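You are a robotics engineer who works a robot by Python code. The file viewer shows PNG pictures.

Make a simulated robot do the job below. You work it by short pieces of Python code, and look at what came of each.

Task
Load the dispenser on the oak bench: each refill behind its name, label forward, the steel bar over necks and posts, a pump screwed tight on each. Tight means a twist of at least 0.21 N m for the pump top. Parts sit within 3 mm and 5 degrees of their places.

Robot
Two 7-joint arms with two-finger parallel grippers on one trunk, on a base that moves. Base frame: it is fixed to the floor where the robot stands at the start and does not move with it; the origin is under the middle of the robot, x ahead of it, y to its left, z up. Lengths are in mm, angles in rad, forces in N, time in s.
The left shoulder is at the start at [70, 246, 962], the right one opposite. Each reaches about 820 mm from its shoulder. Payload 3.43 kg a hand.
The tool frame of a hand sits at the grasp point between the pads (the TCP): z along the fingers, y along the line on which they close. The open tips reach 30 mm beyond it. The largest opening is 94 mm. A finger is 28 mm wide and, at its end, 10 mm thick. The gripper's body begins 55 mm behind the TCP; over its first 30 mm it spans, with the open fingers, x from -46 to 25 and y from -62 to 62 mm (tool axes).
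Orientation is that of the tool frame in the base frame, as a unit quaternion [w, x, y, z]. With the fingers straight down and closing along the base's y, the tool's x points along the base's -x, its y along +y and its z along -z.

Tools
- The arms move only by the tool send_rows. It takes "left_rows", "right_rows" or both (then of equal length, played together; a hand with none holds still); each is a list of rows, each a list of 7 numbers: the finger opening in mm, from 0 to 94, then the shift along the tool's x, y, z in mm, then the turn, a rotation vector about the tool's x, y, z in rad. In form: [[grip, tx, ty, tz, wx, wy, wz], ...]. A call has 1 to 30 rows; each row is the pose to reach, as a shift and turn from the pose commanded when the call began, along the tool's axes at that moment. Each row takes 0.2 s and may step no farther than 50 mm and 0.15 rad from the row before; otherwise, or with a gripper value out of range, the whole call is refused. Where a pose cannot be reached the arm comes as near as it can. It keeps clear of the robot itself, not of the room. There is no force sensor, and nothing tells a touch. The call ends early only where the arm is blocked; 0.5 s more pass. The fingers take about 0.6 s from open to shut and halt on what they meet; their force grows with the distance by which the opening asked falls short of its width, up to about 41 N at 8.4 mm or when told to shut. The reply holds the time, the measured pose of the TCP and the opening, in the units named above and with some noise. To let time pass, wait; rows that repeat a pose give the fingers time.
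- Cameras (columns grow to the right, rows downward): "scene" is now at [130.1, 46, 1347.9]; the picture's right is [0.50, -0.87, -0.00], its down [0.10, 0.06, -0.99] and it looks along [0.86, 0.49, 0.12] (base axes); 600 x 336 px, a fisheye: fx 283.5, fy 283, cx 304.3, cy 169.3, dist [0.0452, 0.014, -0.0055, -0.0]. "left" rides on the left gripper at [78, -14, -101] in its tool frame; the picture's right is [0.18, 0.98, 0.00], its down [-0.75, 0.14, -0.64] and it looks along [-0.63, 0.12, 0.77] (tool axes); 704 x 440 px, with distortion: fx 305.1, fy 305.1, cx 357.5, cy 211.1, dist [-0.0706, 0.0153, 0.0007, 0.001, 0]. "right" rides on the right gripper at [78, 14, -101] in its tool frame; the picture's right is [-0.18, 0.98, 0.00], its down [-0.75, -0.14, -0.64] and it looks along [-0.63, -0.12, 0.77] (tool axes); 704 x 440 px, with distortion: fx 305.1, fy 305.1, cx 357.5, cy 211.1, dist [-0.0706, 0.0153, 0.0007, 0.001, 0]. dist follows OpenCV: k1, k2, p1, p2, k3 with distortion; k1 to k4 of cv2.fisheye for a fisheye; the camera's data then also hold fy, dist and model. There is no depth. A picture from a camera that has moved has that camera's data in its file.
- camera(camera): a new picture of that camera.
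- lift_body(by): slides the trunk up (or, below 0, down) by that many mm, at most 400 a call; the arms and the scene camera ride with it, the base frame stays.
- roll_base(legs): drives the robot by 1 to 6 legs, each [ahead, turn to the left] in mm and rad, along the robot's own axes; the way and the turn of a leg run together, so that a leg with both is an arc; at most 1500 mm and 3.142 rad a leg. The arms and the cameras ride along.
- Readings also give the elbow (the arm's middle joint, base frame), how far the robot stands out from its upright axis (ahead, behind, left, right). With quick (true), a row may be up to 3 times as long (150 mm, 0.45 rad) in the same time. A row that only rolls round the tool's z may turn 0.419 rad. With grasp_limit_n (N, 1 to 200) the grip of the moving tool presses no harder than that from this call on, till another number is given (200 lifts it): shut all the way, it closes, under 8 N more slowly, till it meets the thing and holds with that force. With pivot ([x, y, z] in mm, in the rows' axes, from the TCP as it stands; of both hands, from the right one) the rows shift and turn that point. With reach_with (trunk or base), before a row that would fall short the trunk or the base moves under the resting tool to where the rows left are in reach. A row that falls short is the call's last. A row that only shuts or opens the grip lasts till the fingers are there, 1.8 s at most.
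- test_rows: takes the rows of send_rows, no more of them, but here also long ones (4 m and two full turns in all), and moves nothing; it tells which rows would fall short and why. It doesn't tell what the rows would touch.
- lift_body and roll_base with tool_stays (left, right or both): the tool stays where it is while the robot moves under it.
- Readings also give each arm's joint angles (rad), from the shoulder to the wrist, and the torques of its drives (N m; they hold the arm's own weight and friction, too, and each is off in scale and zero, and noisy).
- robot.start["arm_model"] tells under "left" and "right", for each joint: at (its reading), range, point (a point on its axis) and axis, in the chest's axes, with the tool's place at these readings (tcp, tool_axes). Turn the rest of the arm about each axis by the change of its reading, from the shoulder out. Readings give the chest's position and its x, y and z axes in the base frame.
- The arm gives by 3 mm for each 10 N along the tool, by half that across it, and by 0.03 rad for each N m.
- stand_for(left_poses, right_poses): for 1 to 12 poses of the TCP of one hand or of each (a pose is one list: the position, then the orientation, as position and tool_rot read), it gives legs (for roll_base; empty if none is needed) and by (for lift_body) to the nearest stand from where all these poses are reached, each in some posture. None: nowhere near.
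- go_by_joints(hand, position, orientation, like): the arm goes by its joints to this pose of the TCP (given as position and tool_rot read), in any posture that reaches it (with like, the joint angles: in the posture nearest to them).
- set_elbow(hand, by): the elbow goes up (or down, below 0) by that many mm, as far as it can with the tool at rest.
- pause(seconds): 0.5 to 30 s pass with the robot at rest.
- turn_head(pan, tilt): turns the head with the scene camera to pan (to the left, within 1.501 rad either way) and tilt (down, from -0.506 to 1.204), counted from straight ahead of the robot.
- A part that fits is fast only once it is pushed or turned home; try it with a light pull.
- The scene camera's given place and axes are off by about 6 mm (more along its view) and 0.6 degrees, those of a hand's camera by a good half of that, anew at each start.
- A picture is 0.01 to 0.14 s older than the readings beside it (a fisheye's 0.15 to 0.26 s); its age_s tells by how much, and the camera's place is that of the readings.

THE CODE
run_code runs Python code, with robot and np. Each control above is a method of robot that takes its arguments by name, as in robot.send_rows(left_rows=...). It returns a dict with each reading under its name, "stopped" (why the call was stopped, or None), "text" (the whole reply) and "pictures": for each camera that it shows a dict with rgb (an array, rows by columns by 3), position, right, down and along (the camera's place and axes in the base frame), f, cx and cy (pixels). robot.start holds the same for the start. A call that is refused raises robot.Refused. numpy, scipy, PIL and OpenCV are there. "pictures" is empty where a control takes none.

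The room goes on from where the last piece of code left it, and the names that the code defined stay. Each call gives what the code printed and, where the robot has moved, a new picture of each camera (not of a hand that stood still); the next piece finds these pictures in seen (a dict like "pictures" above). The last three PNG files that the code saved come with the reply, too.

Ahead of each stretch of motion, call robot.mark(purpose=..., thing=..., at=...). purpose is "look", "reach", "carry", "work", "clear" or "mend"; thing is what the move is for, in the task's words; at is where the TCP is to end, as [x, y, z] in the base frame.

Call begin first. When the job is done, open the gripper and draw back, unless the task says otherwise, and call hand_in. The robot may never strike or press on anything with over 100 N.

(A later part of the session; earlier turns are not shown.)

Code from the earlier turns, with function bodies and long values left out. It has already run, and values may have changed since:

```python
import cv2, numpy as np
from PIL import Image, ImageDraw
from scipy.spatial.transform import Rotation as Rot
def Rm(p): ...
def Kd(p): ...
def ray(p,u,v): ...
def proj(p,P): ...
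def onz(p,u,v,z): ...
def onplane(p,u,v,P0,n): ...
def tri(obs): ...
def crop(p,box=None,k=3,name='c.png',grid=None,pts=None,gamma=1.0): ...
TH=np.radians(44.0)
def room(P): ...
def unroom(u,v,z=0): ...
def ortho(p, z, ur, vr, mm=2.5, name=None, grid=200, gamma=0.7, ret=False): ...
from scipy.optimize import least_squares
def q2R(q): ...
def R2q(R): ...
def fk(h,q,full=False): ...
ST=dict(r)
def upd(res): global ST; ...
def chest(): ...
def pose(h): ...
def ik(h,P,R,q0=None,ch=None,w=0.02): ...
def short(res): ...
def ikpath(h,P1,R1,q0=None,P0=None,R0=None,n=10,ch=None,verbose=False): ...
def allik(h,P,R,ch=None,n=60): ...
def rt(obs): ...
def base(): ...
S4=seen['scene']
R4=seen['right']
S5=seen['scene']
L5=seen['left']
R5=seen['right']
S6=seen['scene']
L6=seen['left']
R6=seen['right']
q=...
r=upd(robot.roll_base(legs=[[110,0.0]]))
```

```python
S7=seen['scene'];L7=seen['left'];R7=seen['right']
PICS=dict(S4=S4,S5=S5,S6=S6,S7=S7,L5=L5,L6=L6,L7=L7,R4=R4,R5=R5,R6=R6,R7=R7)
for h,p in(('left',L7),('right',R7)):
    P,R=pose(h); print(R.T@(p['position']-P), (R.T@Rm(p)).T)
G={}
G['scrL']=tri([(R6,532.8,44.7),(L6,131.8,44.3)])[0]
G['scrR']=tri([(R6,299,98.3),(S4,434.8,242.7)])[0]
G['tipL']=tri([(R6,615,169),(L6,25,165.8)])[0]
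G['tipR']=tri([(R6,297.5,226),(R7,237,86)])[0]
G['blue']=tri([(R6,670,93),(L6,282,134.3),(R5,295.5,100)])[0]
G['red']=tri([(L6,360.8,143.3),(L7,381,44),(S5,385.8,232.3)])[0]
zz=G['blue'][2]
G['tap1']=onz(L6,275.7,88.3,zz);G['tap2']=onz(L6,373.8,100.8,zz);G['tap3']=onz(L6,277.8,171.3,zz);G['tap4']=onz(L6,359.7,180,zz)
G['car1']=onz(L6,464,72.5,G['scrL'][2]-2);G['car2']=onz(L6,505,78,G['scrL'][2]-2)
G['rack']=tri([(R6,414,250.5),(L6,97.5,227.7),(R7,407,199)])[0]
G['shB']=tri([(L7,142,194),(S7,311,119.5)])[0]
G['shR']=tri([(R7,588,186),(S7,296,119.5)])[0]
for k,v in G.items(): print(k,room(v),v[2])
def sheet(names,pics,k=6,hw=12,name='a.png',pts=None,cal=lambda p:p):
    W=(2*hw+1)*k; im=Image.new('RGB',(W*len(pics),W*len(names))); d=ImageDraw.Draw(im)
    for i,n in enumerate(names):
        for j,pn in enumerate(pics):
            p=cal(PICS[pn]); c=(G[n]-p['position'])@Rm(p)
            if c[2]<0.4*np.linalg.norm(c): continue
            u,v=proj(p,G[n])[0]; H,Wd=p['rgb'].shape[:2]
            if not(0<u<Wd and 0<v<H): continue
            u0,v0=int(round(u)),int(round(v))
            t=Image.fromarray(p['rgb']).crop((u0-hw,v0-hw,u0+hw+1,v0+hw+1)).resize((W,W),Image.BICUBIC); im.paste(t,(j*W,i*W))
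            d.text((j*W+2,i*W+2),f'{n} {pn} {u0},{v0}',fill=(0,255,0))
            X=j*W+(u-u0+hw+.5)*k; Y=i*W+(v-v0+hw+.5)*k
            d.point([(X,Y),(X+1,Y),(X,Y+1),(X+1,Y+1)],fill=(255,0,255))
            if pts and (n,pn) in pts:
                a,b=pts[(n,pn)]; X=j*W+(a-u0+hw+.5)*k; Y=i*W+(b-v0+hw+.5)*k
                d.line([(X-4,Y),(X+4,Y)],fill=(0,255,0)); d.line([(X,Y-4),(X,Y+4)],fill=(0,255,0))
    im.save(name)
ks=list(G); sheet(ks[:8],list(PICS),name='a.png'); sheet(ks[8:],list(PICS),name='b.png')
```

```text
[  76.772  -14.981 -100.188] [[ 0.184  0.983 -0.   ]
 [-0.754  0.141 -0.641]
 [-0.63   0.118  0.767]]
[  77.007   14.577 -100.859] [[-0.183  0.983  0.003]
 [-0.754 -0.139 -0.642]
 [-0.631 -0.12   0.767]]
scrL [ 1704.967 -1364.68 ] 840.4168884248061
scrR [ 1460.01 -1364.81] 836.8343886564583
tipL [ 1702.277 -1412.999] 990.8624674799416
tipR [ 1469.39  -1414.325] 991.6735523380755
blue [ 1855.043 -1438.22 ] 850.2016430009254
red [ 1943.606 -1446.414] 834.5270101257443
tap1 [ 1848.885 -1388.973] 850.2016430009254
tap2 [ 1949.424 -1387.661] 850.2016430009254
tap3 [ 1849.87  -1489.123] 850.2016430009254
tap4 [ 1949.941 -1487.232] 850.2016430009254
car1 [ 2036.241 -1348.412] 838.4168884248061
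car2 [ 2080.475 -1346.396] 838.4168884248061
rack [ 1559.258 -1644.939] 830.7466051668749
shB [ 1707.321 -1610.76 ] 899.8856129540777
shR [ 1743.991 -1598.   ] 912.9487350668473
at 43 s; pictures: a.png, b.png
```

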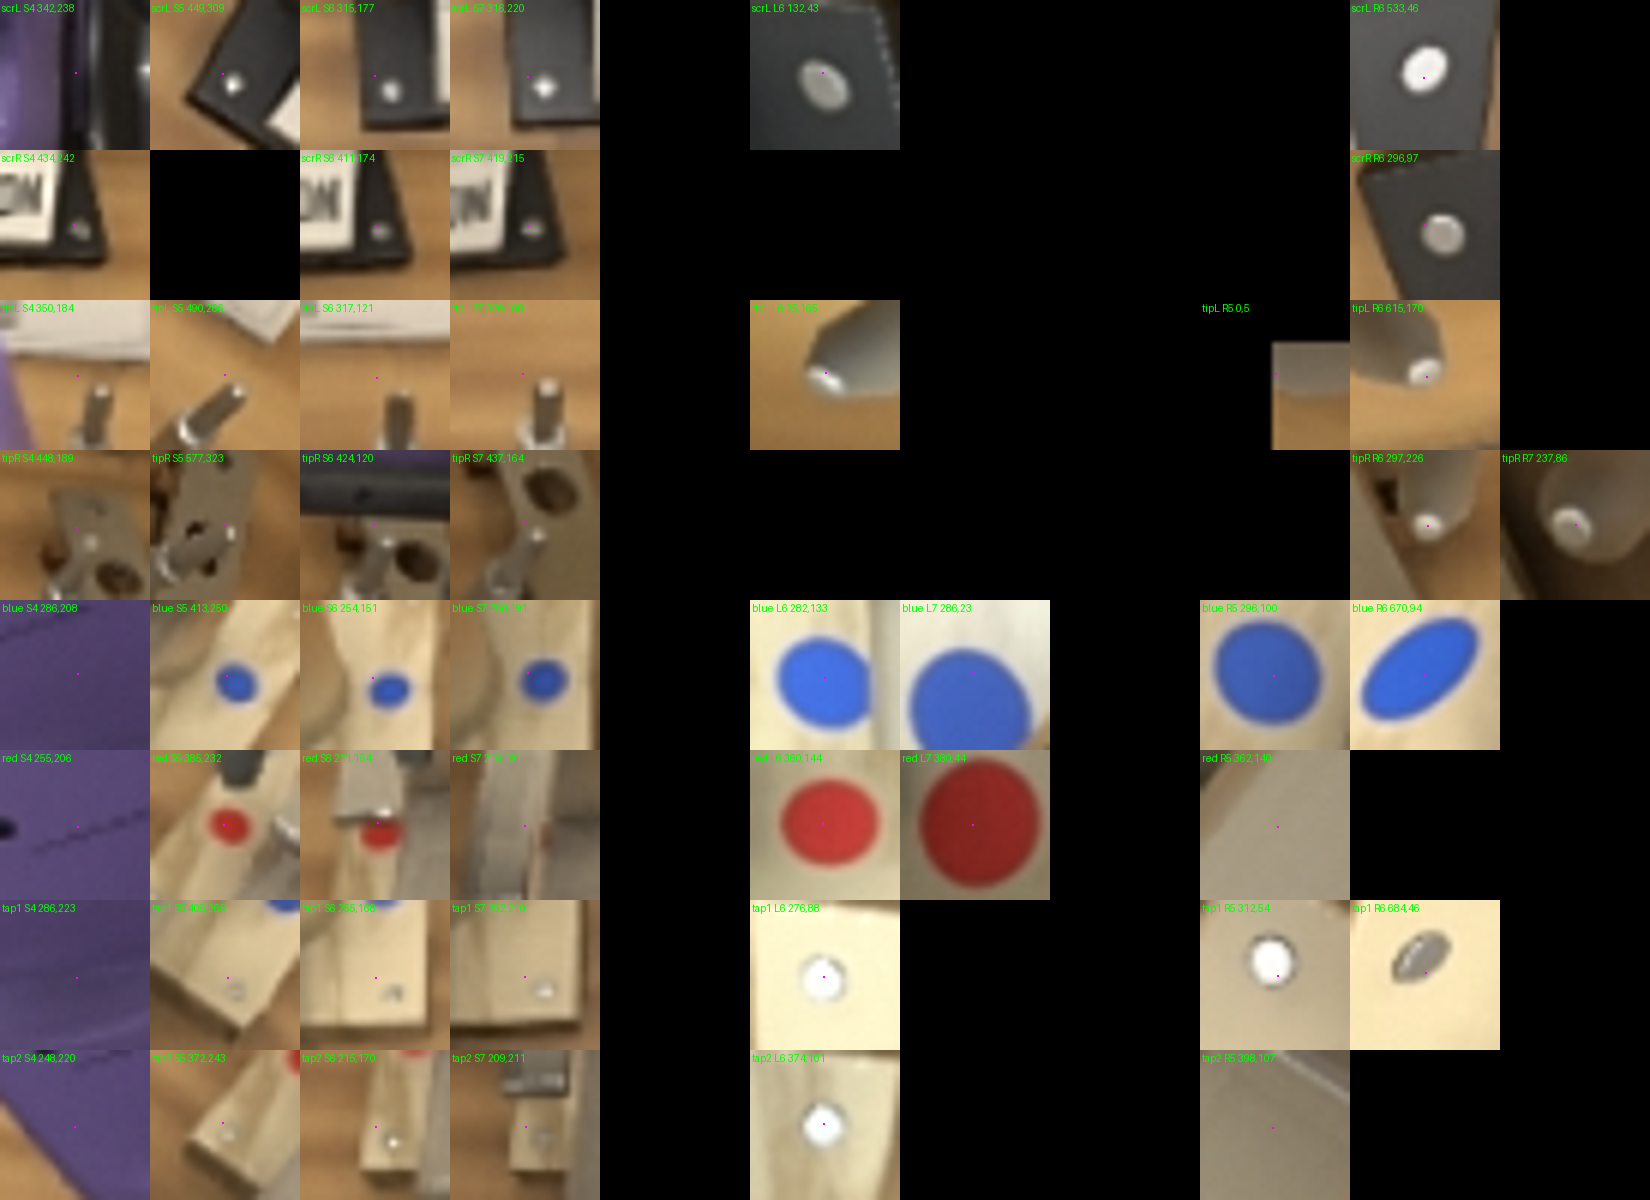

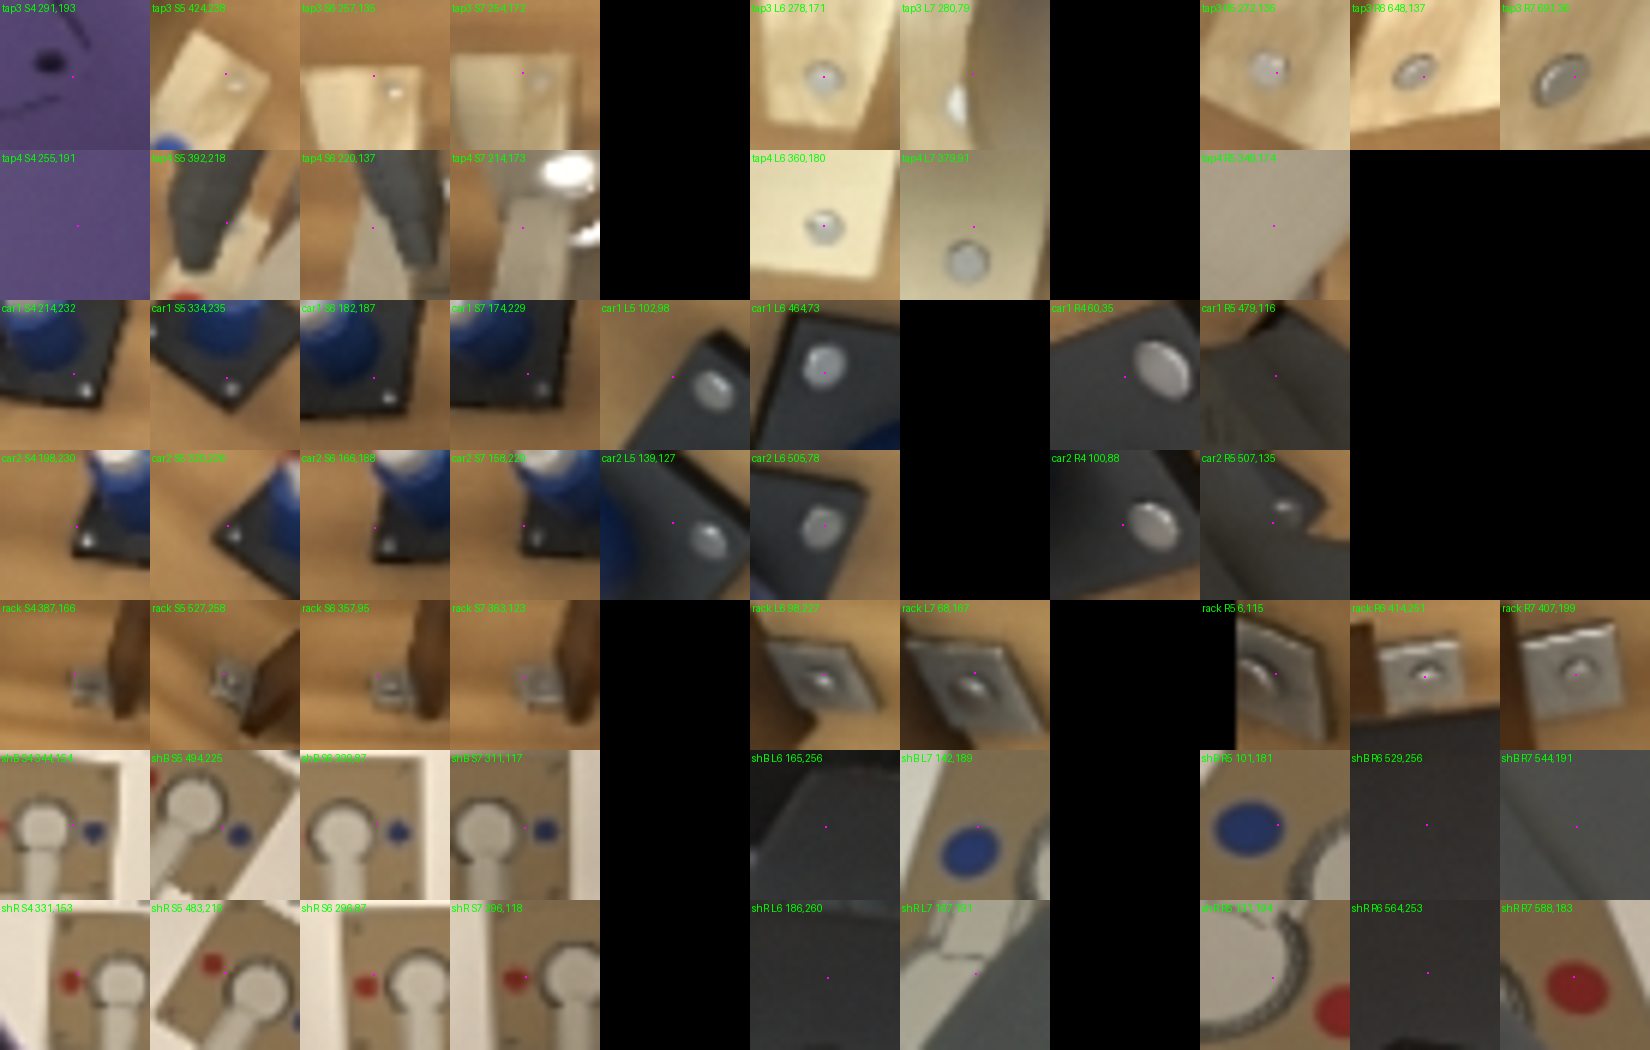

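```python
OBS={}
def addsheet(names,pics,marks,k=6,hw=12,cal=lambda p:p):
    W=(2*hw+1)*k
    for X,Y in marks:
        i,j=int(Y//W),int(X//W); n,pn=names[i],pics[j]
        u,v=proj(cal(PICS[pn]),G[n])[0]; u0,v0=int(round(u)),int(round(v))
        OBS[(n,pn)]=(u0+(X-j*W)/k-hw-.5,v0+(Y-i*W)/k-hw-.5)
addsheet(ks[:8],list(PICS),[(233,84),(391,91),(544,87),(824,85),(1425,69),(80,230),(380,231),(532,229),(1443,234),(102,390),(238,391),(548,387),(825,381),(1425,373),(91,544),(231,533),(387,542),(538,536),(1428,526),(1571,527),(236,684),(389,691),(544,681),(826,683),(1267,673),(1420,669),(970,709),(229,826),(830,823),(980,823),(236,992),(393,993),(545,989),(822,978),(1271,961),(1421,957),(228,1134),(393,1142),(543,1139),(823,1126)])
addsheet(ks[8:],list(PICS),[(236,84),(394,90),(540,82),(824,78),(1268,69),(1415,72),(1561,80),(824,227),(967,261),(87,390),(232,389),(389,398),(543,389),(713,390),(824,366),(1162,368),(87,540),(235,536),(388,546),(538,538),(708,541),(822,527),(1153,526),(824,681),(973,686),(1426,675),(1578,670),(94,831),(239,835),(398,833),(545,831),(970,852),(1249,828),(70,981),(212,964),(366,986),(515,979),(1577,988)])
CAL={c:np.zeros(7) for c in 'SLR'}
def camid(p):
    if 'cam' in p: return p['cam']
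    raise KeyError
for n,p in PICS.items(): p['cam']=n[0]
def orth(R):
    U,_,Vt=np.linalg.svd(R); return U@Vt
def applycal(p,x,d=None):
    R=orth(Rm(p)); q=dict(p); q['position']=p['position']+R@x[:3]; R2=R@Rot.from_rotvec(x[3:6]).as_matrix()
    if d is not None:
        q['position']=q['position']+d[:3]; R2=Rot.from_rotvec(d[3:6]).as_matrix()@R2
    q['right'],q['down'],q['along']=R2.T
    q['f']=p['f']*(1+x[6]); q['fy']=p['fy']*(1+x[6]); return q
def cal(p): return applycal(p,CAL[p['cam']])
def BA(sp=0.5,sr=0.0012,sf=1e-4,verbose=True,extra=None,obs=None):
    global CAL,DP
    obs=OBS if obs is None else obs
    names=sorted({n for n,_ in obs}); pics=sorted({p for _,p in obs})
    by={pn:[n for n in names if (n,pn) in obs] for pn in pics}
    x0=np.r_[np.concatenate([CAL[c] for c in 'SLR']),np.zeros(6*len(pics)),np.concatenate([G[n] for n in names])]
    pri=np.r_[[5,5,8,.009,.009,.009,sf],[2.5,2.5,4,.005,.005,.005,sf],[2.5,2.5,4,.005,.005,.005,sf]]
    def un(x): return {c:x[7*i:7*i+7] for i,c in enumerate('SLR')},{pn:x[21+6*i:27+6*i] for i,pn in enumerate(pics)},{n:x[21+6*len(pics)+3*i:24+6*len(pics)+3*i] for i,n in enumerate(names)}
    def f(x,rep=False):
        C,D,X=un(x); res=[x[:21]/pri]; out={}
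        for pn in pics:
            p=applycal(PICS[pn],C[PICS[pn]['cam']],D[pn]); e=proj(p,[X[n] for n in by[pn]])-np.array([obs[(n,pn)] for n in by[pn]])
            res.append((e/0.35).ravel()); res.append(D[pn]/np.r_[[sp]*3,[sr]*3]); out[pn]=e
        if extra: res.append(extra(C,X))
        return out if rep else np.concatenate(res)
    s=least_squares(f,x0,x_scale='jac',loss='soft_l1',f_scale=2.0)
    C,D,X=un(s.x); CAL={c:C[c].copy() for c in C}; DP=D; G.update(X)
    cov=np.linalg.pinv(s.jac.T@s.jac); sd=np.sqrt(np.diag(cov))
    if verbose:
        print('cost',s.cost,len(s.fun)-len(x0))
        for i,c in enumerate('SLR'): print(c,CAL[c][:3],np.degrees(CAL[c][3:6]),round(CAL[c][6],4),'sd',sd[7*i:7*i+3],np.degrees(sd[7*i+3:7*i+6]))
        o=f(s.x,True)
        for pn in pics: print(pn,len(by[pn]),'rms',round(float(np.sqrt((o[pn]**2).mean())),2),D[pn][:3],np.degrees(D[pn][3:]))
    return s
s=BA()
for k,v in G.items(): print(k,room(v),round(v[2],1))
```

```text
cost 19.445854023202326 111
S [-2.467 -5.634 -2.066] [ 0.024 -0.296 -0.069] -0.0 sd [1.536 1.941 1.883] [0.143 0.135 0.127]
L [ 0.892 -0.161 -0.99 ] [-0.085  0.086  0.184] 0.0 sd [1.544 1.601 2.321] [0.169 0.18  0.127]
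R [-1.189  0.461  3.983] [-0.238  0.021  0.05 ] -0.0 sd [1.254 1.527 2.277] [0.16  0.131 0.119]
L5 2 rms 0.1 [-0.178  0.01  -0.078] [ 0.006  0.026 -0.012]
L6 11 rms 0.14 [ 0.228 -0.354  0.178] [-0.041 -0.039 -0.009]
L7 5 rms 0.06 [-0.096  0.247 -0.091] [0.022 0.014 0.017]
R4 2 rms 0.1 [0.318 0.038 0.112] [-0.003 -0.035  0.019]
R5 4 rms 0.1 [-0.229  0.4   -0.047] [0.029 0.028 0.011]
R6 8 rms 0.09 [-0.196 -0.127 -0.141] [ 0.016 -0.001 -0.025]
R7 4 rms 0.11 [ 0.039 -0.058  0.044] [-0.032 -0.01  -0.008]
S4 7 rms 0.16 [ 0.209  0.072 -0.028] [ 0.    -0.004  0.062]
S5 12 rms 0.19 [-0.125 -0.139 -0.123] [-0.001  0.035 -0.037]
S6 11 rms 0.19 [ 0.001 -0.028  0.342] [-0.031 -0.031 -0.006]
S7 12 rms 0.14 [ 0.041 -0.048 -0.151] [ 0.006  0.01  -0.011]
scrL [ 1703.567 -1367.618] 836.6
scrR [ 1460.597 -1371.085] 833.9
tipL [ 1699.527 -1415.624] 988.9
tipR [ 1466.984 -1417.883] 989.0
blue [ 1855.539 -1443.286] 844.1
red [ 1946.244 -1444.017] 840.8
tap1 [ 1848.69  -1391.871] 843.9
tap2 [ 1952.05  -1391.717] 841.5
tap3 [ 1849.774 -1494.871] 843.8
tap4 [ 1953.048 -1496.219] 839.2
car1 [ 2040.656 -1349.842] 830.1
car2 [ 2086.613 -1349.233] 830.2
rack [ 1557.676 -1648.483] 829.0
shB [ 1704.085 -1617.683] 897.8
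shR [ 1754.352 -1617.53 ] 897.4
at 43 s; pictures: none, as the robot has not moved
```

```python
crop(R7,(90,0,570,280),4,'a.png',grid=20,gamma=0.8)
crop(L7,(420,0,704,300),5,'b.png',grid=20,gamma=0.8)
crop(S7,(50,70,220,260),7,'c.png',grid=10,gamma=0.8)
def c4(x0,y0,k): return lambda X,Y:(x0+X/k-.5,y0+Y/k-.5)
a=c4(160,10,4); b=c4(0,0,4)
def rtc(obs): 
    X,e=tri([(cal(p),u,v) for p,u,v in obs]); return np.r_[room(X),X[2]],e
for n,A,B in (('S fl',(1426,305),(369,311)),('S fr',(1226,346),(172,290)),('B fl',(1135,365),(79,279)),('B bl',(1146,530),(172,462))):
    print(n,*rtc([(R6,*a(*A)),(L6,*b(*B))]))
```

```text
S fl [ 1676.307 -1392.24    869.198] [array([-0. , -0.2]), array([0. , 0.2])]
S fr [ 1628.728 -1392.699   869.167] [array([-0. , -0.2]), array([0. , 0.2])]
B fl [ 1606.73  -1392.848   869.12 ] [array([-0. , -0.3]), array([0. , 0.3])]
B bl [ 1607.21  -1438.312   870.056] [array([-0. , -0.2]), array([0. , 0.2])]
at 43 s; pictures: a.png, b.png, c.png
```

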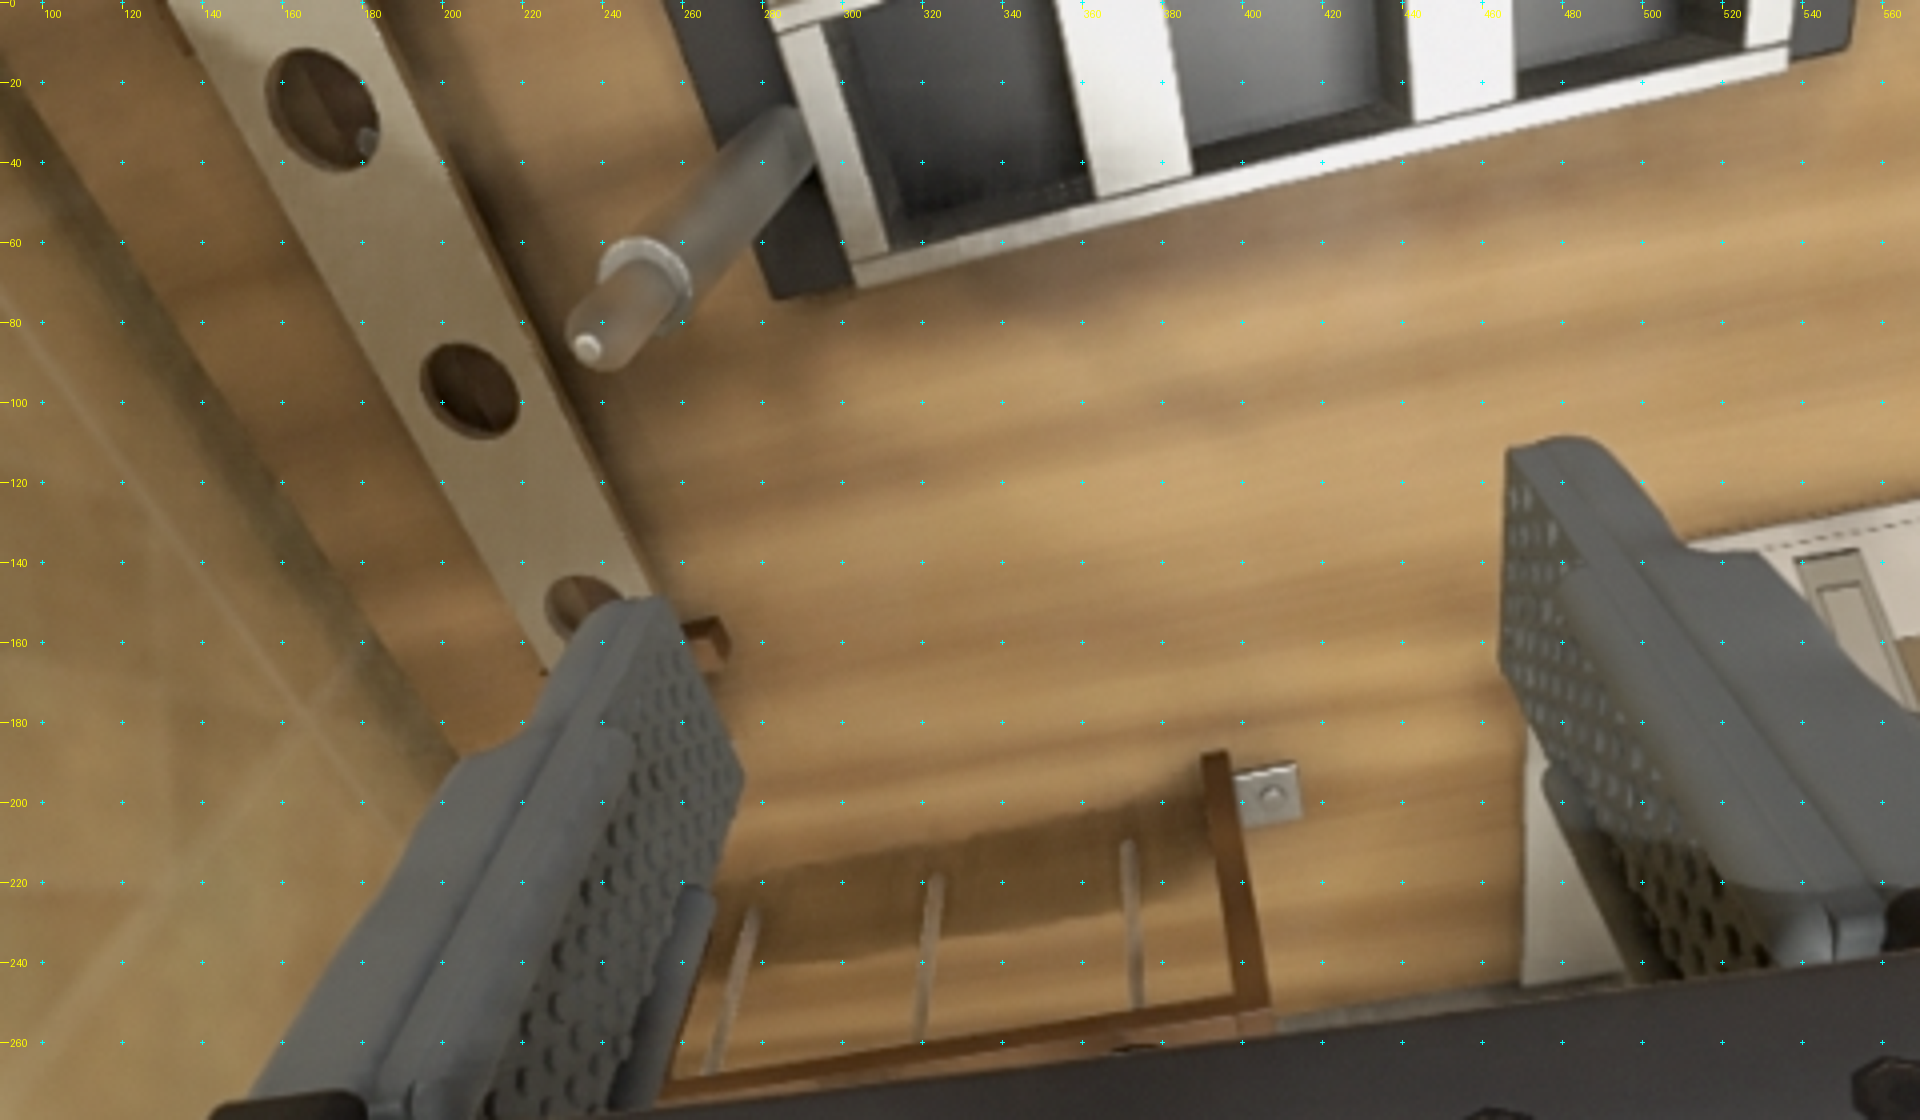

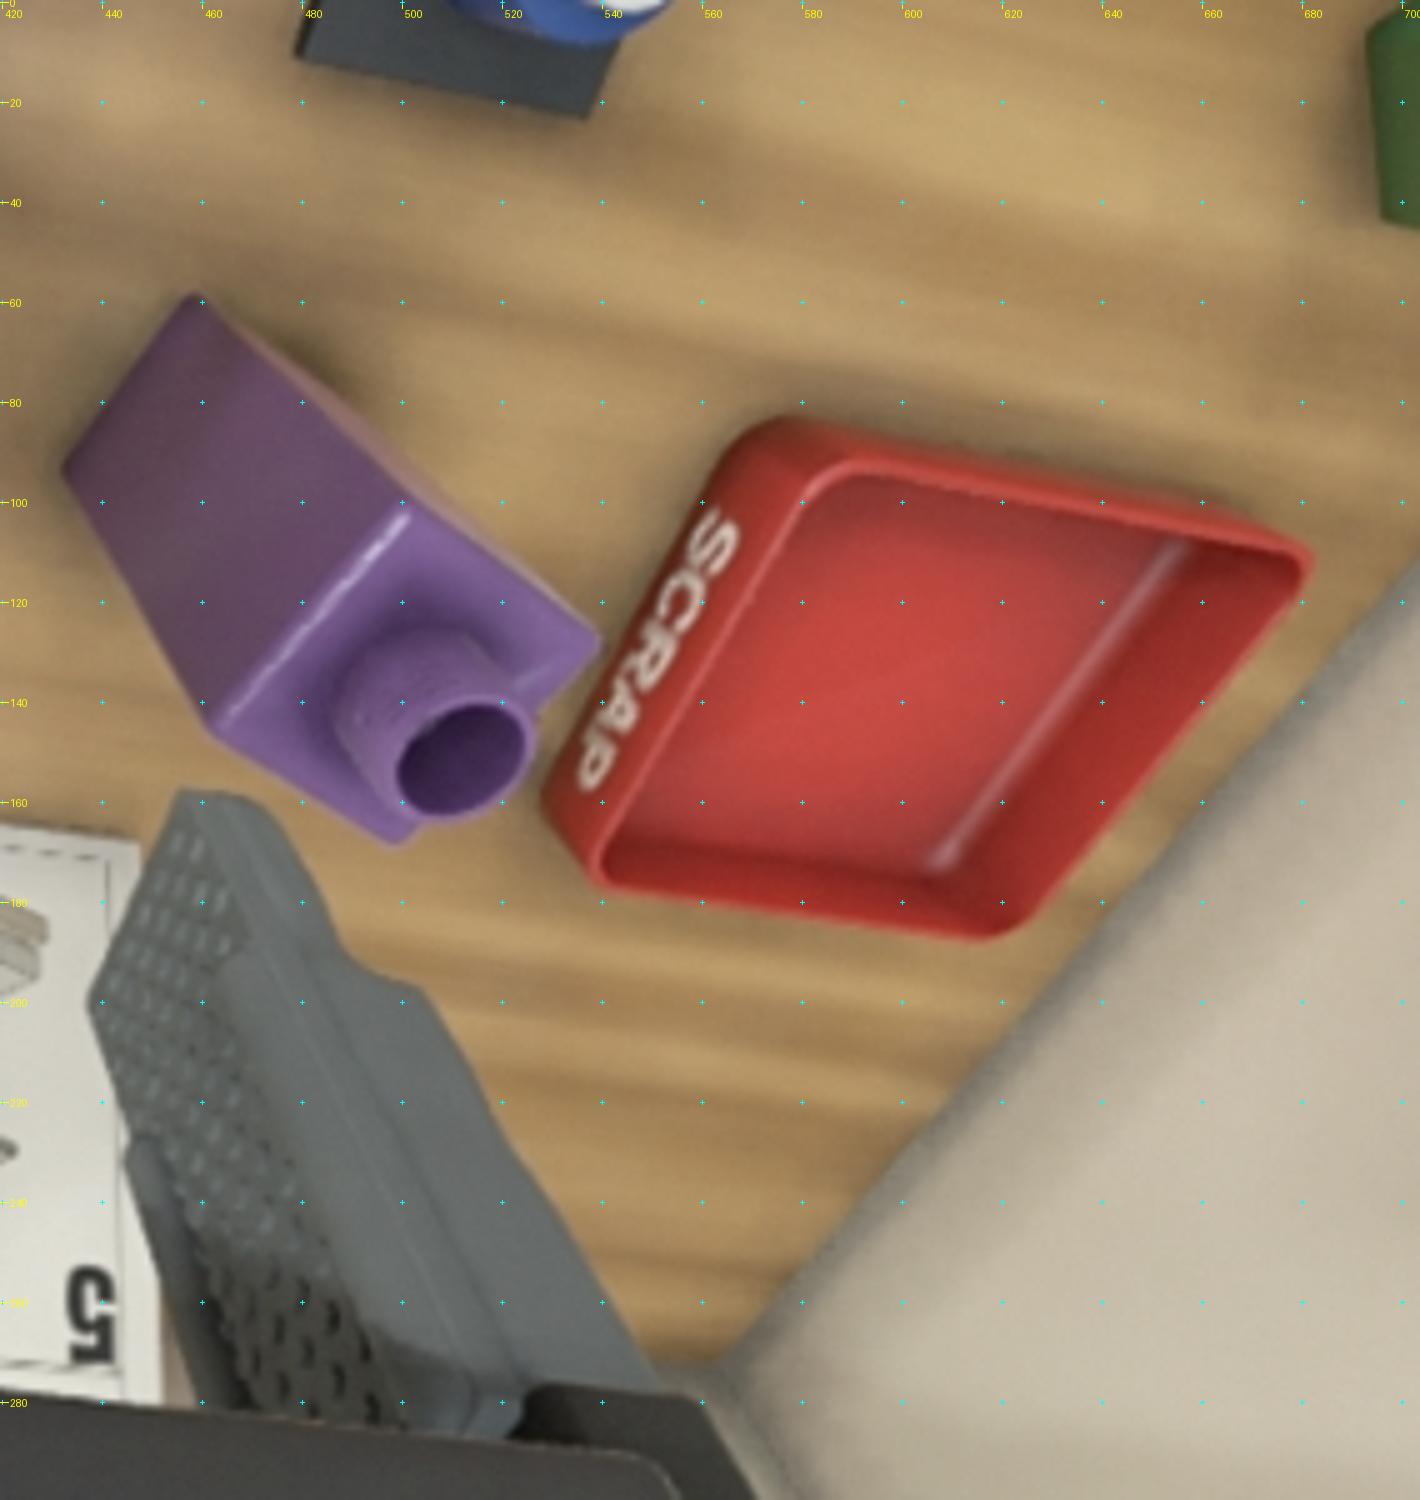

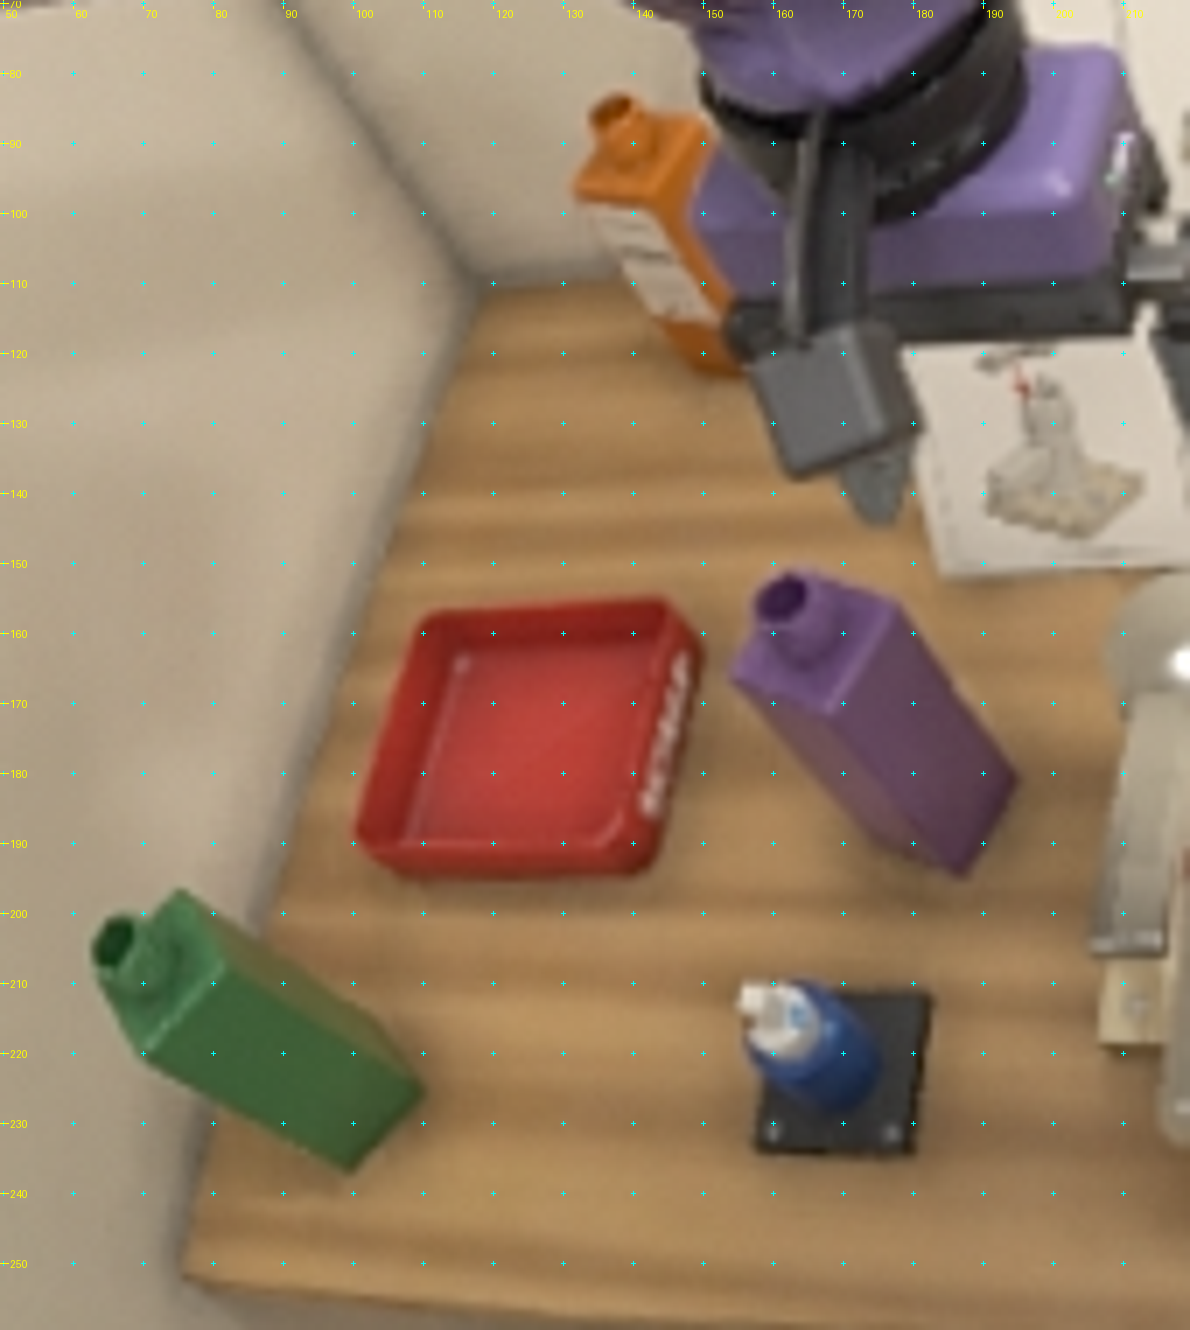

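```python
def toolcam(p,h=None):
    # calibrated camera expressed in the tool frame (nominal mount + fitted offset)
    c=p['cam']; sg=-1 if c=='L' else 1
    q=dict(p); Rt,pt=MOUNT[c]; q['position']=pt.copy(); q['right'],q['down'],q['along']=Rt.T
    return applycal(q,CAL[c])
def mk(sg):
    al=np.array([-0.6315,-sg*0.1175,0.7664]); ri=np.array([-sg*0.1838,0.983,0]); 
    return orth(np.array([ri,np.cross(al,ri),al]).T),np.array([77.5,sg*14.4,-101.0])
MOUNT={'L':mk(-1),'R':mk(1)}
T=toolcam(R7); a=c4(90,0,4)
for n,A in dict(tip_in=(1507,450),tip_out=(1600,442),step_in=(1682,545),step_out=(1757,552),up=(1840,650),up2=(1915,712)).items():
    print(n,onplane(T,*a(*A),[14,0,0],[1,0,0]),onplane(T,*a(*A),[0,47,0],[0,1,0]))
print('tip far',onplane(T,*a(1499,660),[0,47,0],[0,1,0]))
for A in ((668,600),(745,775)): print('other',onplane(T,*a(*A),[0,-47,0],[0,1,0]))
for u,v in((150,288),(588,237),(106,372),(651,324),(640,250),(612,217)): print('rail',onplane(T,u,v,[0,0,-55],[0,0,1]),onplane(T,u,v,[25,0,0],[1,0,0]))
a=c4(420,0,5); s7=c4(50,70,7)
for n,A,B in(('p b1',(192,292),(963,879)),('p b3',(62,468),(1019,778)),('p t1',(410,505),(832,711)),('p t2',(603,640),(730,675)),('p t3',(209,735),(899,603)),('p neck',(463,759),(781,598))):
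    print(n,*rtc([(L7,*a(*A)),(S7,*s7(*B))]))
print('g b1',*rtc([(S5,267,196),(R5,604,186),(L5,271.5,212),(S4,141,230.5),(S7,*s7(350,1173))]))
print('g b2',*rtc([(S5,282.5,195),(S4,153,223),(S7,*s7(426,1090)),(L6,620,110)]))
print('g t1',*rtc([(S5,264,166.5),(R5,669.5,250),(S4,122.5,205),(S7,*s7(146,1056))]))
print('g neck',*rtc([(S5,270.7,154),(R5,657.5,281),(S4,122.7,190.5),(S7,*s7(114,942))]))
print('o neck',*rtc([(S5,373.3,111.5),(L5,43,353),(S7,*s7(611,111))]))
print('o t2',*rtc([(S5,362.5,117),(L5,76,341.5),(S7,*s7(572,190))]))
print('o t1',*rtc([(S5,370,122.5),(L5,49,330),(S7,*s7(660,190))]))
print('wall',[room(onz(cal(L7),*a(*A),825)) for A in((1400,580),(1060,905),(720,1360))],[room(onz(cal(S7),*s7(*A),825)) for A in((183,1272),(260,930),(480,292),(620,283))])
```

```text
tip_in [14.    50.863 32.819] [20.16  47.    19.553]
tip_out [14.    60.573 31.095] [31.253 47.    -5.573]
step_in [14.    59.991  6.307] [ 30.716  47.    -22.412]
step_out [14.    65.597  3.022] [ 35.394  47.    -32.577]
up [ 14.     65.012 -14.092] [ 34.953  47.    -43.065]
up2 [ 14.     66.246 -23.39 ] [ 35.873  47.    -50.293]
tip far [-4.96  47.    19.742]
other [ 14.995 -47.     29.581]
other [-11.307 -47.     29.54 ]
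rail [ 24.016 -48.91  -55.   ] [ 25.    -47.717 -55.837]
rail [ 23.15   51.849 -55.   ] [ 25.     50.448 -56.547]
rail [ -20.957 -100.955  -55.   ] [ 25.    -46.442 -75.742]
rail [-20.074  83.304 -55.   ] [ 25.     49.779 -75.532]
rail [ 16.38   65.256 -55.   ] [ 25.     57.509 -61.374]
rail [ 28.181  55.078 -55.   ] [ 25.     57.966 -52.053]
p b1 [ 2030.113 -1447.591   825.058] [array([ 0.8, -0.2]), array([ 0.3, -0.1])]
p b3 [ 2012.559 -1486.073   829.721] [array([ 0.7, -0.3]), array([ 0.3, -0.1])]
p t1 [ 2029.561 -1448.561   946.186] [array([-0.3, -0.1]), array([-0.1, -0. ])]
p t2 [ 2070.685 -1464.006   944.412] [array([0.1, 0.1]), array([0., 0.])]
p t3 [ 2017.543 -1492.324   939.105] [array([ 0.7, -0.1]), array([ 0.2, -0.1])]
p neck [ 2043.946 -1477.26    967.042] [array([0.8, 0.4]), array([0.3, 0.1])]
g b1 [ 2273.845 -1327.202   824.058] [array([0.8, 0.3]), array([0.2, 0.7]), array([0.1, 0.6]), array([-0.3,  0.8]), array([-0.1, -0.2])]
g b2 [ 2246.211 -1360.811   823.005] [array([0.1, 0.1]), array([0. , 0.2]), array([0. , 0.2]), array([0.4, 1.1])]
g t1 [ 2268.439 -1326.816   948.637] [array([0.3, 0.7]), array([-0.4,  0.7]), array([-0.2,  0.2]), array([-0.5, -0.2])]
g neck [ 2273.679 -1356.843   970.038] [array([0.2, 0.4]), array([-0.2,  1.2]), array([-0.3,  0.2]), array([0.1, 0.1])]
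o neck [ 2187.947 -1711.726   968.942] [array([0.3, 0.3]), array([0.3, 0.9]), array([0. , 0.2])]
o t2 [ 2214.484 -1695.99    943.001] [array([0.4, 0. ]), array([0.4, 0.5]), array([-0.1,  0.3])]
o t1 [ 2173.932 -1688.105   943.908] [array([2.1, 0.6]), array([1.8, 0.5]), array([-1.6,  0.7])]
wall [array([ 2346.291, -1456.813]), array([ 2329.155, -1556.721]), array([ 2347.444, -1755.639])] [array([ 2346.791, -1282.023]), array([ 2352.461, -1424.957]), array([ 2357.068, -1760.659]), array([ 2272.823, -1756.085])]
at 43 s; pictures: none, as the robot has not moved
```

```python
a=c4(90,0,4); b=c4(160,10,4); s4=c4(260,70,6)
print('bar hole1',*rtc([(R7,*a(322,109)),(R6,*b(251,489)),(S4,*s4(1244,1008))]))
print('bar hole2',*rtc([(R7,*a(470,391)),(S4,*s4(1208,884))]))
print('bar small near',*rtc([(R6,*b(166,332)),(S4,*s4(1269,1098))]))
print('bar small far',*rtc([(R6,*b(495,932)),(S4,*s4(1152,698))]))
print('wall R',[room(onz(cal(R7),*a(*A),825)) for A in((20,120),(250,470),(450,750))],[room(onz(cal(S4),*s4(*A),825)) for A in((1432,1205),(1225,600))])
print('tube ends',*rtc([(R7,*a(1127,843)),(S4,*s4(877,578))]),*rtc([(R7,*a(755,912)),(S4,*s4(1112,596))]))
print('post sh',*rtc([(R7,*a(645,283)),(R6,*b(572,768))]))
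def E(phi): return unroom(np.cos(np.radians(phi)),np.sin(np.radians(phi)),0)
def RR(phi,t=0):
    e=E(phi); t=np.radians(t); Z=np.array([0,0,1.])
    z=-np.cos(t)*Z-np.sin(t)*e; x=np.cos(t)*e-np.sin(t)*Z
    return np.array([x,np.cross(z,x),z]).T
def W(u,v,z): return np.r_[unroom(u,v)[:2],z]
def rp(P): return np.r_[room(P),P[2]]
def angs(R):
    x=R[:,0]; phi=np.degrees(np.arctan2(x[1],x[0])-TH); t=np.degrees(np.arcsin(-x[2])); roll=np.degrees(np.arcsin(R[2,1]))
    return phi%360,t,roll
from scipy.interpolate import PchipInterpolator
def sample(wps,step=42,rstep=0.135,ease=True):
    # wps rows: u,v,z,phi,tilt,grip ; smooth monotone interpolation, resampled within the row limits
    w=np.array(wps,float); d=np.diff(w,axis=0)
    c=np.maximum(np.linalg.norm(d[:,:3],axis=1)/step,np.radians(np.hypot(d[:,3],d[:,4]))/rstep); c=np.maximum(c,1e-3)
    s=np.r_[0,np.cumsum(c)]; f=PchipInterpolator(s,w,axis=0)
    ss=np.linspace(0,s[-1],2000); ww=f(ss); d=np.diff(ww,axis=0)
    c=np.maximum(np.linalg.norm(d[:,:3],axis=1)/step,np.radians(np.hypot(d[:,3],d[:,4]))/rstep)+1e-9
    L=np.r_[0,np.cumsum(c)]; T=L[-1]
    if ease and T>1.5:
        n=max(1,int(np.ceil(T-1.0))); t=np.r_[0.5+np.arange(n+1)*(T-1.0)/n,T]
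    else:
        n=max(1,int(np.ceil(T))); t=np.arange(1,n+1)*T/n
    return f(np.interp(t,L,ss))
def cur(h,phi_near=None,g=None):
    P,R=pose(h); a=angs(R); phi=a[0]
    if phi_near is not None: phi=phi_near+(phi-phi_near+180)%360-180
    return [*rp(P),phi,a[1],ST[h+'_grip_width'] if g is None else g]
def simpath(h,pts,q0=None,dz=0,show=4):
    q=np.array(ST[h+'_joint angles'] if q0 is None else q0,float); c,C=chest(); c=c+[0,0,dz]; worst=0
    for i,w in enumerate(pts):
        q,e,a=ik(h,W(*w[:3]),RR(w[3],w[4]),q,ch=(c,C)); worst=max(worst,e,a*100)
        if i%show==show-1 or i==len(pts)-1: print('  ',np.round(w[:5]),np.round(q,2),'err',round(e,1),round(a,3),'el',np.round(rp(c+C@fk(h,q,True)[2][3])))
    return q
def graspw(cu,cv,phi,t,zsh=945,off=6,depth=20):
    k=off+30*np.sin(np.radians(t)); return [cu+k*np.cos(np.radians(phi)),cv+k*np.sin(np.radians(phi)),zsh-depth+30*np.cos(np.radians(t)),phi,t]
gg=graspw(2274,-1357,230.6,15); print(gg)
for dz in (0,95):
    print('dz',dz); c0=cur('left',88); c0[2]+=dz
    q=simpath('left',sample([c0,[2130,-1420,1075,170,8,80],[gg[0]-8,gg[1]-10,1030,230.6,15,66],gg+[66]]),dz=dz,show=6)
    pl=graspw(1513.6,-1416.7,0.6,15,955)
    q=simpath('left',sample([gg+[0],[gg[0]-20,gg[1]-15,1020,225,15,0],[2050,-1420,1150,130,15,0],[1750,-1390,1150,30,15,0],[pl[0],pl[1],1020,0.6,15,0],pl+[0]]),q0=q,dz=dz)
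```

```text
bar hole1 [ 1363.451 -1384.1     842.107] [array([0. , 0.2]), array([-0.5, -0.3]), array([-0.2, -0.1])]
bar hole2 [ 1363.241 -1454.355   840.745] [array([-0.2,  0.1]), array([-0.1,  0. ])]
bar small near [ 1361.357 -1338.24    839.808] [array([-0.5,  0.1]), array([-0.2,  0. ])]
bar small far [ 1375.204 -1555.438   859.751] [array([-0. ,  0.3]), array([-0. ,  0.1])]
wall R [array([ 1276.177, -1366.528]), array([ 1277.223, -1463.273]), array([ 1282.865, -1569.885])] [array([ 1278.258, -1290.153]), array([ 1282.155, -1668.451])]
tube ends [ 1506.34  -1645.897   843.784] [array([-0.1, -0.2]), array([-0. , -0.1])] [ 1357.19  -1665.536   824.422] [array([-0.7, -0. ]), array([-0.3, -0.1])]
post sh [ 1467.414 -1417.17    959.458] [array([ 0.1, -0. ]), array([-0.1,  0. ])]
[np.float64(2265.2632065610533), np.float64(-1367.6363464093215), np.float64(953.977774788672), 230.6, 15]
dz 0
   [ 2033. -1444.  1074.   129.     4.] [ 2.95  1.1   0.39  2.2  -0.64 -1.71  1.99] err 0.0 0.0 el [ 2238. -1176.  1296.]
   [ 2140. -1417.  1075.   174.     8.] [ 1.5   1.63  1.96  2.19 -0.58 -2.43  2.98] err 0.8 0.007 el [ 2277. -1135.  1172.]
   [ 2227. -1392.  1056.   219.    14.] [ 0.53  2.15  2.55  2.09 -0.71 -1.77  2.98] err 13.6 0.078 el [ 2240. -1069.  1298.]
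   [ 2265. -1368.   954.   231.    15.] [ 0.1   2.24  2.52  2.02 -0.85 -1.35  2.98] err 0.0 0.0 el [ 2225. -1129.  1328.]
   [ 2211. -1395.  1065.   211.    15.] [ 0.64  2.06  2.55  2.13 -0.73 -1.91  2.98] err 14.6 0.089 el [ 2252. -1069.  1274.]
   [ 2152. -1410.  1118.   180.    15.] [ 0.99  1.74  2.55  2.21 -0.56 -2.41  2.98] err 13.4 0.091 el [ 2275. -1108.  1200.]
   [ 2094. -1418.  1144.   150.    15.] [ 2.7   1.43  0.95  2.22 -0.38 -2.56  2.83] err 0.0 0.0 el [ 2269. -1165.  1212.]
   [ 2024. -1419.  1150.   119.    15.] [ 2.57  1.32  1.13  2.29 -0.49 -2.26  2.27] err 0.0 0.0 el [ 2259. -1185.  1237.]
   [ 1948. -1410.  1150.    88.    15.] [ 2.44  1.19  1.29  2.33 -0.55 -2.    1.79] err 0.0 0.0 el [ 2242. -1214.  1259.]
   [ 1859. -1397.  1150.    58.    15.] [ 2.29  0.97  1.46  2.29 -0.57 -1.8   1.36] err 0.0 0.0 el [ 2205. -1264.  1283.]
   [ 1734. -1390.  1149.    27.    15.] [ 2.11  0.57  1.61  2.07 -0.63 -1.68  0.98] err 0.0 0.0 el [ 2110. -1340.  1296.]
   [ 1581. -1408.  1088.     7.    15.] [ 1.89  0.06  1.6   1.63 -0.82 -1.6   0.64] err 0.0 0.0 el [ 1965. -1389.  1253.]
   [ 1527. -1417.   964.     1.    15.] [ 1.65 -0.13  1.46  1.43 -1.08 -1.43  0.44] err 0.0 0.0 el [ 1910. -1393.  1180.]
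dz 95
   [ 2033. -1444.  1113.   129.     4.] [ 2.95  0.91  0.18  2.24 -0.77 -1.33  1.82] err 0.1 0.0 el [ 2211. -1184.  1429.]
   [ 2140. -1417.  1072.   174.     8.] [ 2.74  1.8   0.49  2.25 -0.97 -2.33  2.9 ] err 0.0 0.0 el [ 2272. -1126.  1197.]
   [ 2227. -1392.  1052.   219.    14.] [ 0.25  2.08  2.55  2.09 -0.95 -1.49  2.98] err 5.1 0.035 el [ 2248. -1114.  1384.]
   [ 2265. -1368.   954.   231.    15.] [-0.14  2.08  2.55  1.96 -1.07 -1.11  2.98] err 4.3 0.031 el [ 2246. -1164.  1380.]
   [ 2211. -1395.  1065.   211.    15.] [ 0.36  2.01  2.55  2.14 -0.98 -1.64  2.98] err 5.1 0.037 el [ 2257. -1107.  1365.]
   [ 2152. -1410.  1118.   180.    15.] [ 0.7   1.73  2.55  2.26 -0.88 -2.15  2.93] err 0.0 0.0 el [ 2275. -1123.  1295.]
   [ 2094. -1418.  1144.   150.    15.] [ 0.85  1.57  2.55  2.36 -0.81 -2.3   2.67] err 0.0 0.0 el [ 2275. -1152.  1264.]
   [ 2024. -1419.  1150.   119.    15.] [ 0.9   1.36  2.55  2.44 -0.79 -2.38  2.39] err 0.0 0.0 el [ 2264. -1198.  1229.]
   [ 1948. -1410.  1150.    88.    15.] [ 0.94  1.1   2.51  2.48 -0.76 -2.47  2.14] err 0.0 0.0 el [ 2233. -1254.  1190.]
   [ 1859. -1397.  1150.    58.    15.] [ 1.01  0.78  2.39  2.44 -0.72 -2.58  1.92] err 0.0 0.0 el [ 2169. -1317.  1157.]
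   [ 1734. -1390.  1149.    27.    15.] [ 1.04  0.31  2.25  2.2  -0.76 -2.71  1.66] err 0.0 0.0 el [ 2045. -1368.  1129.]
   [ 1581. -1408.  1088.     7.    15.] [ 0.71 -0.3   2.28  1.69 -1.3  -2.84  1.09] err 0.0 0.0 el [ 1874. -1300.  1065.]
   [ 1527. -1417.   964.     1.    15.] [ 0.63 -0.32  2.15  1.37 -1.92 -2.1   0.35] err 0.0 0.0 el [ 1868. -1280.  1050.]
at 43 s; pictures: none, as the robot has not moved
```

```python
def family(h,w,dz=0,n=40,top=8,branch=-1):
    c,C=chest(); c=c+[0,0,dz]; o=allik(h,W(*w[:3]),RR(w[3],w[4]),ch=(c,C),n=n)
    if len(o)==0: print('none'); return
    o=o[(o[:,5]*branch>0)&(o[:,0]>0)] if branch else o
    o=o[np.argsort(o[:,8]*(1 if h=='left' else -1))]
    if len(o)==0: print('none in branch'); return
    for x in o[np.unique(np.linspace(0,len(o)-1,top).astype(int))]: print('   ',np.round(x[:7],2),np.round(rp(c+C@x[7:])))
for w in (gg,[gg[0]-8,gg[1]-10,1030,230.6,15],[2130,-1520,1100,170,10],[2000,-1500,1150,110,15],graspw(2274,-1357,140.6,15)):
    print(np.round(w)); family('left',w,dz=95)
```

```text
[ 2265. -1368.   954.   231.    15.]
    [ 0.88 -0.34 -1.83  1.95  2.63 -2.02  1.67] [ 1911. -1333.  1082.]
    [ 1.89 -0.14 -0.96  1.95  1.42 -0.91  1.24] [ 1960. -1393.  1331.]
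    [ 2.32  0.28 -0.65  1.95  0.23 -0.52  1.88] [ 2077. -1333.  1425.]
    [ 2.52  0.56 -0.54  1.95 -0.53 -0.62  2.51] [ 2149. -1276.  1435.]
    [ 1.99  1.83  0.88  1.95 -1.28 -1.93 -2.98] [ 2274. -1082.  1218.]
    [ 1.99  1.83  0.88  1.95 -1.28 -1.93 -2.98] [ 2274. -1082.  1218.]
    [ 1.99  1.83  0.88  1.95 -1.28 -1.93 -2.98] [ 2274. -1082.  1218.]
    [ 1.99  1.83  0.88  1.95 -1.28 -1.93 -2.98] [ 2274. -1082.  1218.]
[ 2257. -1378.  1030.   231.    15.]
    [ 0.97 -0.32 -1.96  2.    2.62 -2.24  1.74] [ 1914. -1351.  1106.]
    [ 0.85 -0.27 -2.05  2.    2.84 -2.43  1.9 ] [ 1929. -1336.  1079.]
    [ 2.1  -0.21 -1.    2.    1.2  -1.    1.39] [ 1944. -1369.  1389.]
    [ 2.35 -0.01 -0.81  2.    0.68 -0.78  1.64] [ 1999. -1333.  1446.]
    [ 2.36  0.   -0.8   2.    0.66 -0.77  1.65] [ 2001. -1331.  1448.]
    [ 2.95  0.73 -0.54  2.   -0.73 -1.07  2.83] [ 2188. -1185.  1454.]
    [ 2.68  2.06  0.61  2.   -0.8  -2.84 -2.44] [ 2251. -1090.  1137.]
    [ 0.82  1.84  2.08  2.   -1.02 -1.86 -2.98] [ 2274. -1095.  1302.]
[ 2130 -1520  1100   170    10]
    [ 2.43 -0.38 -0.66  1.88  0.98 -1.    0.87] [ 1890. -1307.  1450.]
    [ 2.43 -0.38 -0.66  1.88  0.98 -1.    0.87] [ 1890. -1307.  1450.]
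    [ 2.43 -0.38 -0.66  1.88  0.98 -1.    0.87] [ 1890. -1307.  1450.]
    [ 2.64 -0.01 -0.36  1.88  0.24 -0.83  1.32] [ 1990. -1276.  1498.]
    [ 0.83  1.19  2.52  1.88 -0.92 -2.52  2.91] [ 2246. -1229.  1191.]
    [ 1.17  1.3   2.1   1.88 -0.96 -2.28  2.78] [ 2255. -1223.  1231.]
    [ 1.3   1.31  1.96  1.88 -0.97 -2.23  2.75] [ 2256. -1222.  1240.]
    [ 1.76  1.33  1.44  1.88 -0.97 -2.07  2.67] [ 2258. -1219.  1271.]
[ 2000 -1500  1150   110    15]
    [ 2.94 -0.38 -0.19  2.16  0.75 -0.76  0.1 ] [ 1882. -1191.  1516.]
    [ 2.95 -0.36 -0.18  2.16  0.72 -0.75  0.12] [ 1886. -1191.  1518.]
    [ 2.95  0.47  0.18  2.16 -0.65 -0.94  1.3 ] [ 2112. -1196.  1506.]
    [ 2.66  1.    0.61  2.16 -0.94 -1.49  1.72] [ 2217. -1222.  1397.]
    [ 1.22  1.14  2.19  2.16 -0.93 -2.32  2.14] [ 2236. -1261.  1224.]
    [ 1.65  1.21  1.72  2.16 -0.98 -2.07  2.01] [ 2243. -1250.  1271.]
    [ 1.87  1.21  1.49  2.16 -0.98 -1.97  1.96] [ 2244. -1246.  1292.]
    [ 1.83  1.21  1.53  2.16 -0.98 -1.99  1.97] [ 2244. -1247.  1289.]
[ 2263. -1348.   954.   141.    15.]
    [ 0.5  -0.31 -1.94  2.21 -2.84 -2.25  0.31] [ 1920. -1257.  1013.]
    [ 1.75 -0.22 -1.07  2.21  2.3  -1.16 -0.88] [ 1939. -1398.  1293.]
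    [ 2.04 -0.03 -0.91  2.21  2.09 -0.81 -1.13] [ 1993. -1381.  1371.]
    [ 2.06 -0.01 -0.9   2.21  2.07 -0.78 -1.15] [ 1998. -1378.  1377.]
    [ 2.95  0.77 -0.82  2.21 -1.72 -0.34  1.71] [ 2202. -1177.  1442.]
    [ 1.63  2.11  1.14  2.21 -1.68 -1.39  1.54] [2253. -997. 1236.]
    [ 1.56  2.1   1.19  2.21 -1.68 -1.35  1.54] [ 2255. -1001.  1247.]
    [ 1.13  2.05  1.49  2.21 -1.67 -1.14  1.56] [ 2261. -1025.  1299.]
at 43 s; pictures: none, as the robot has not moved
```

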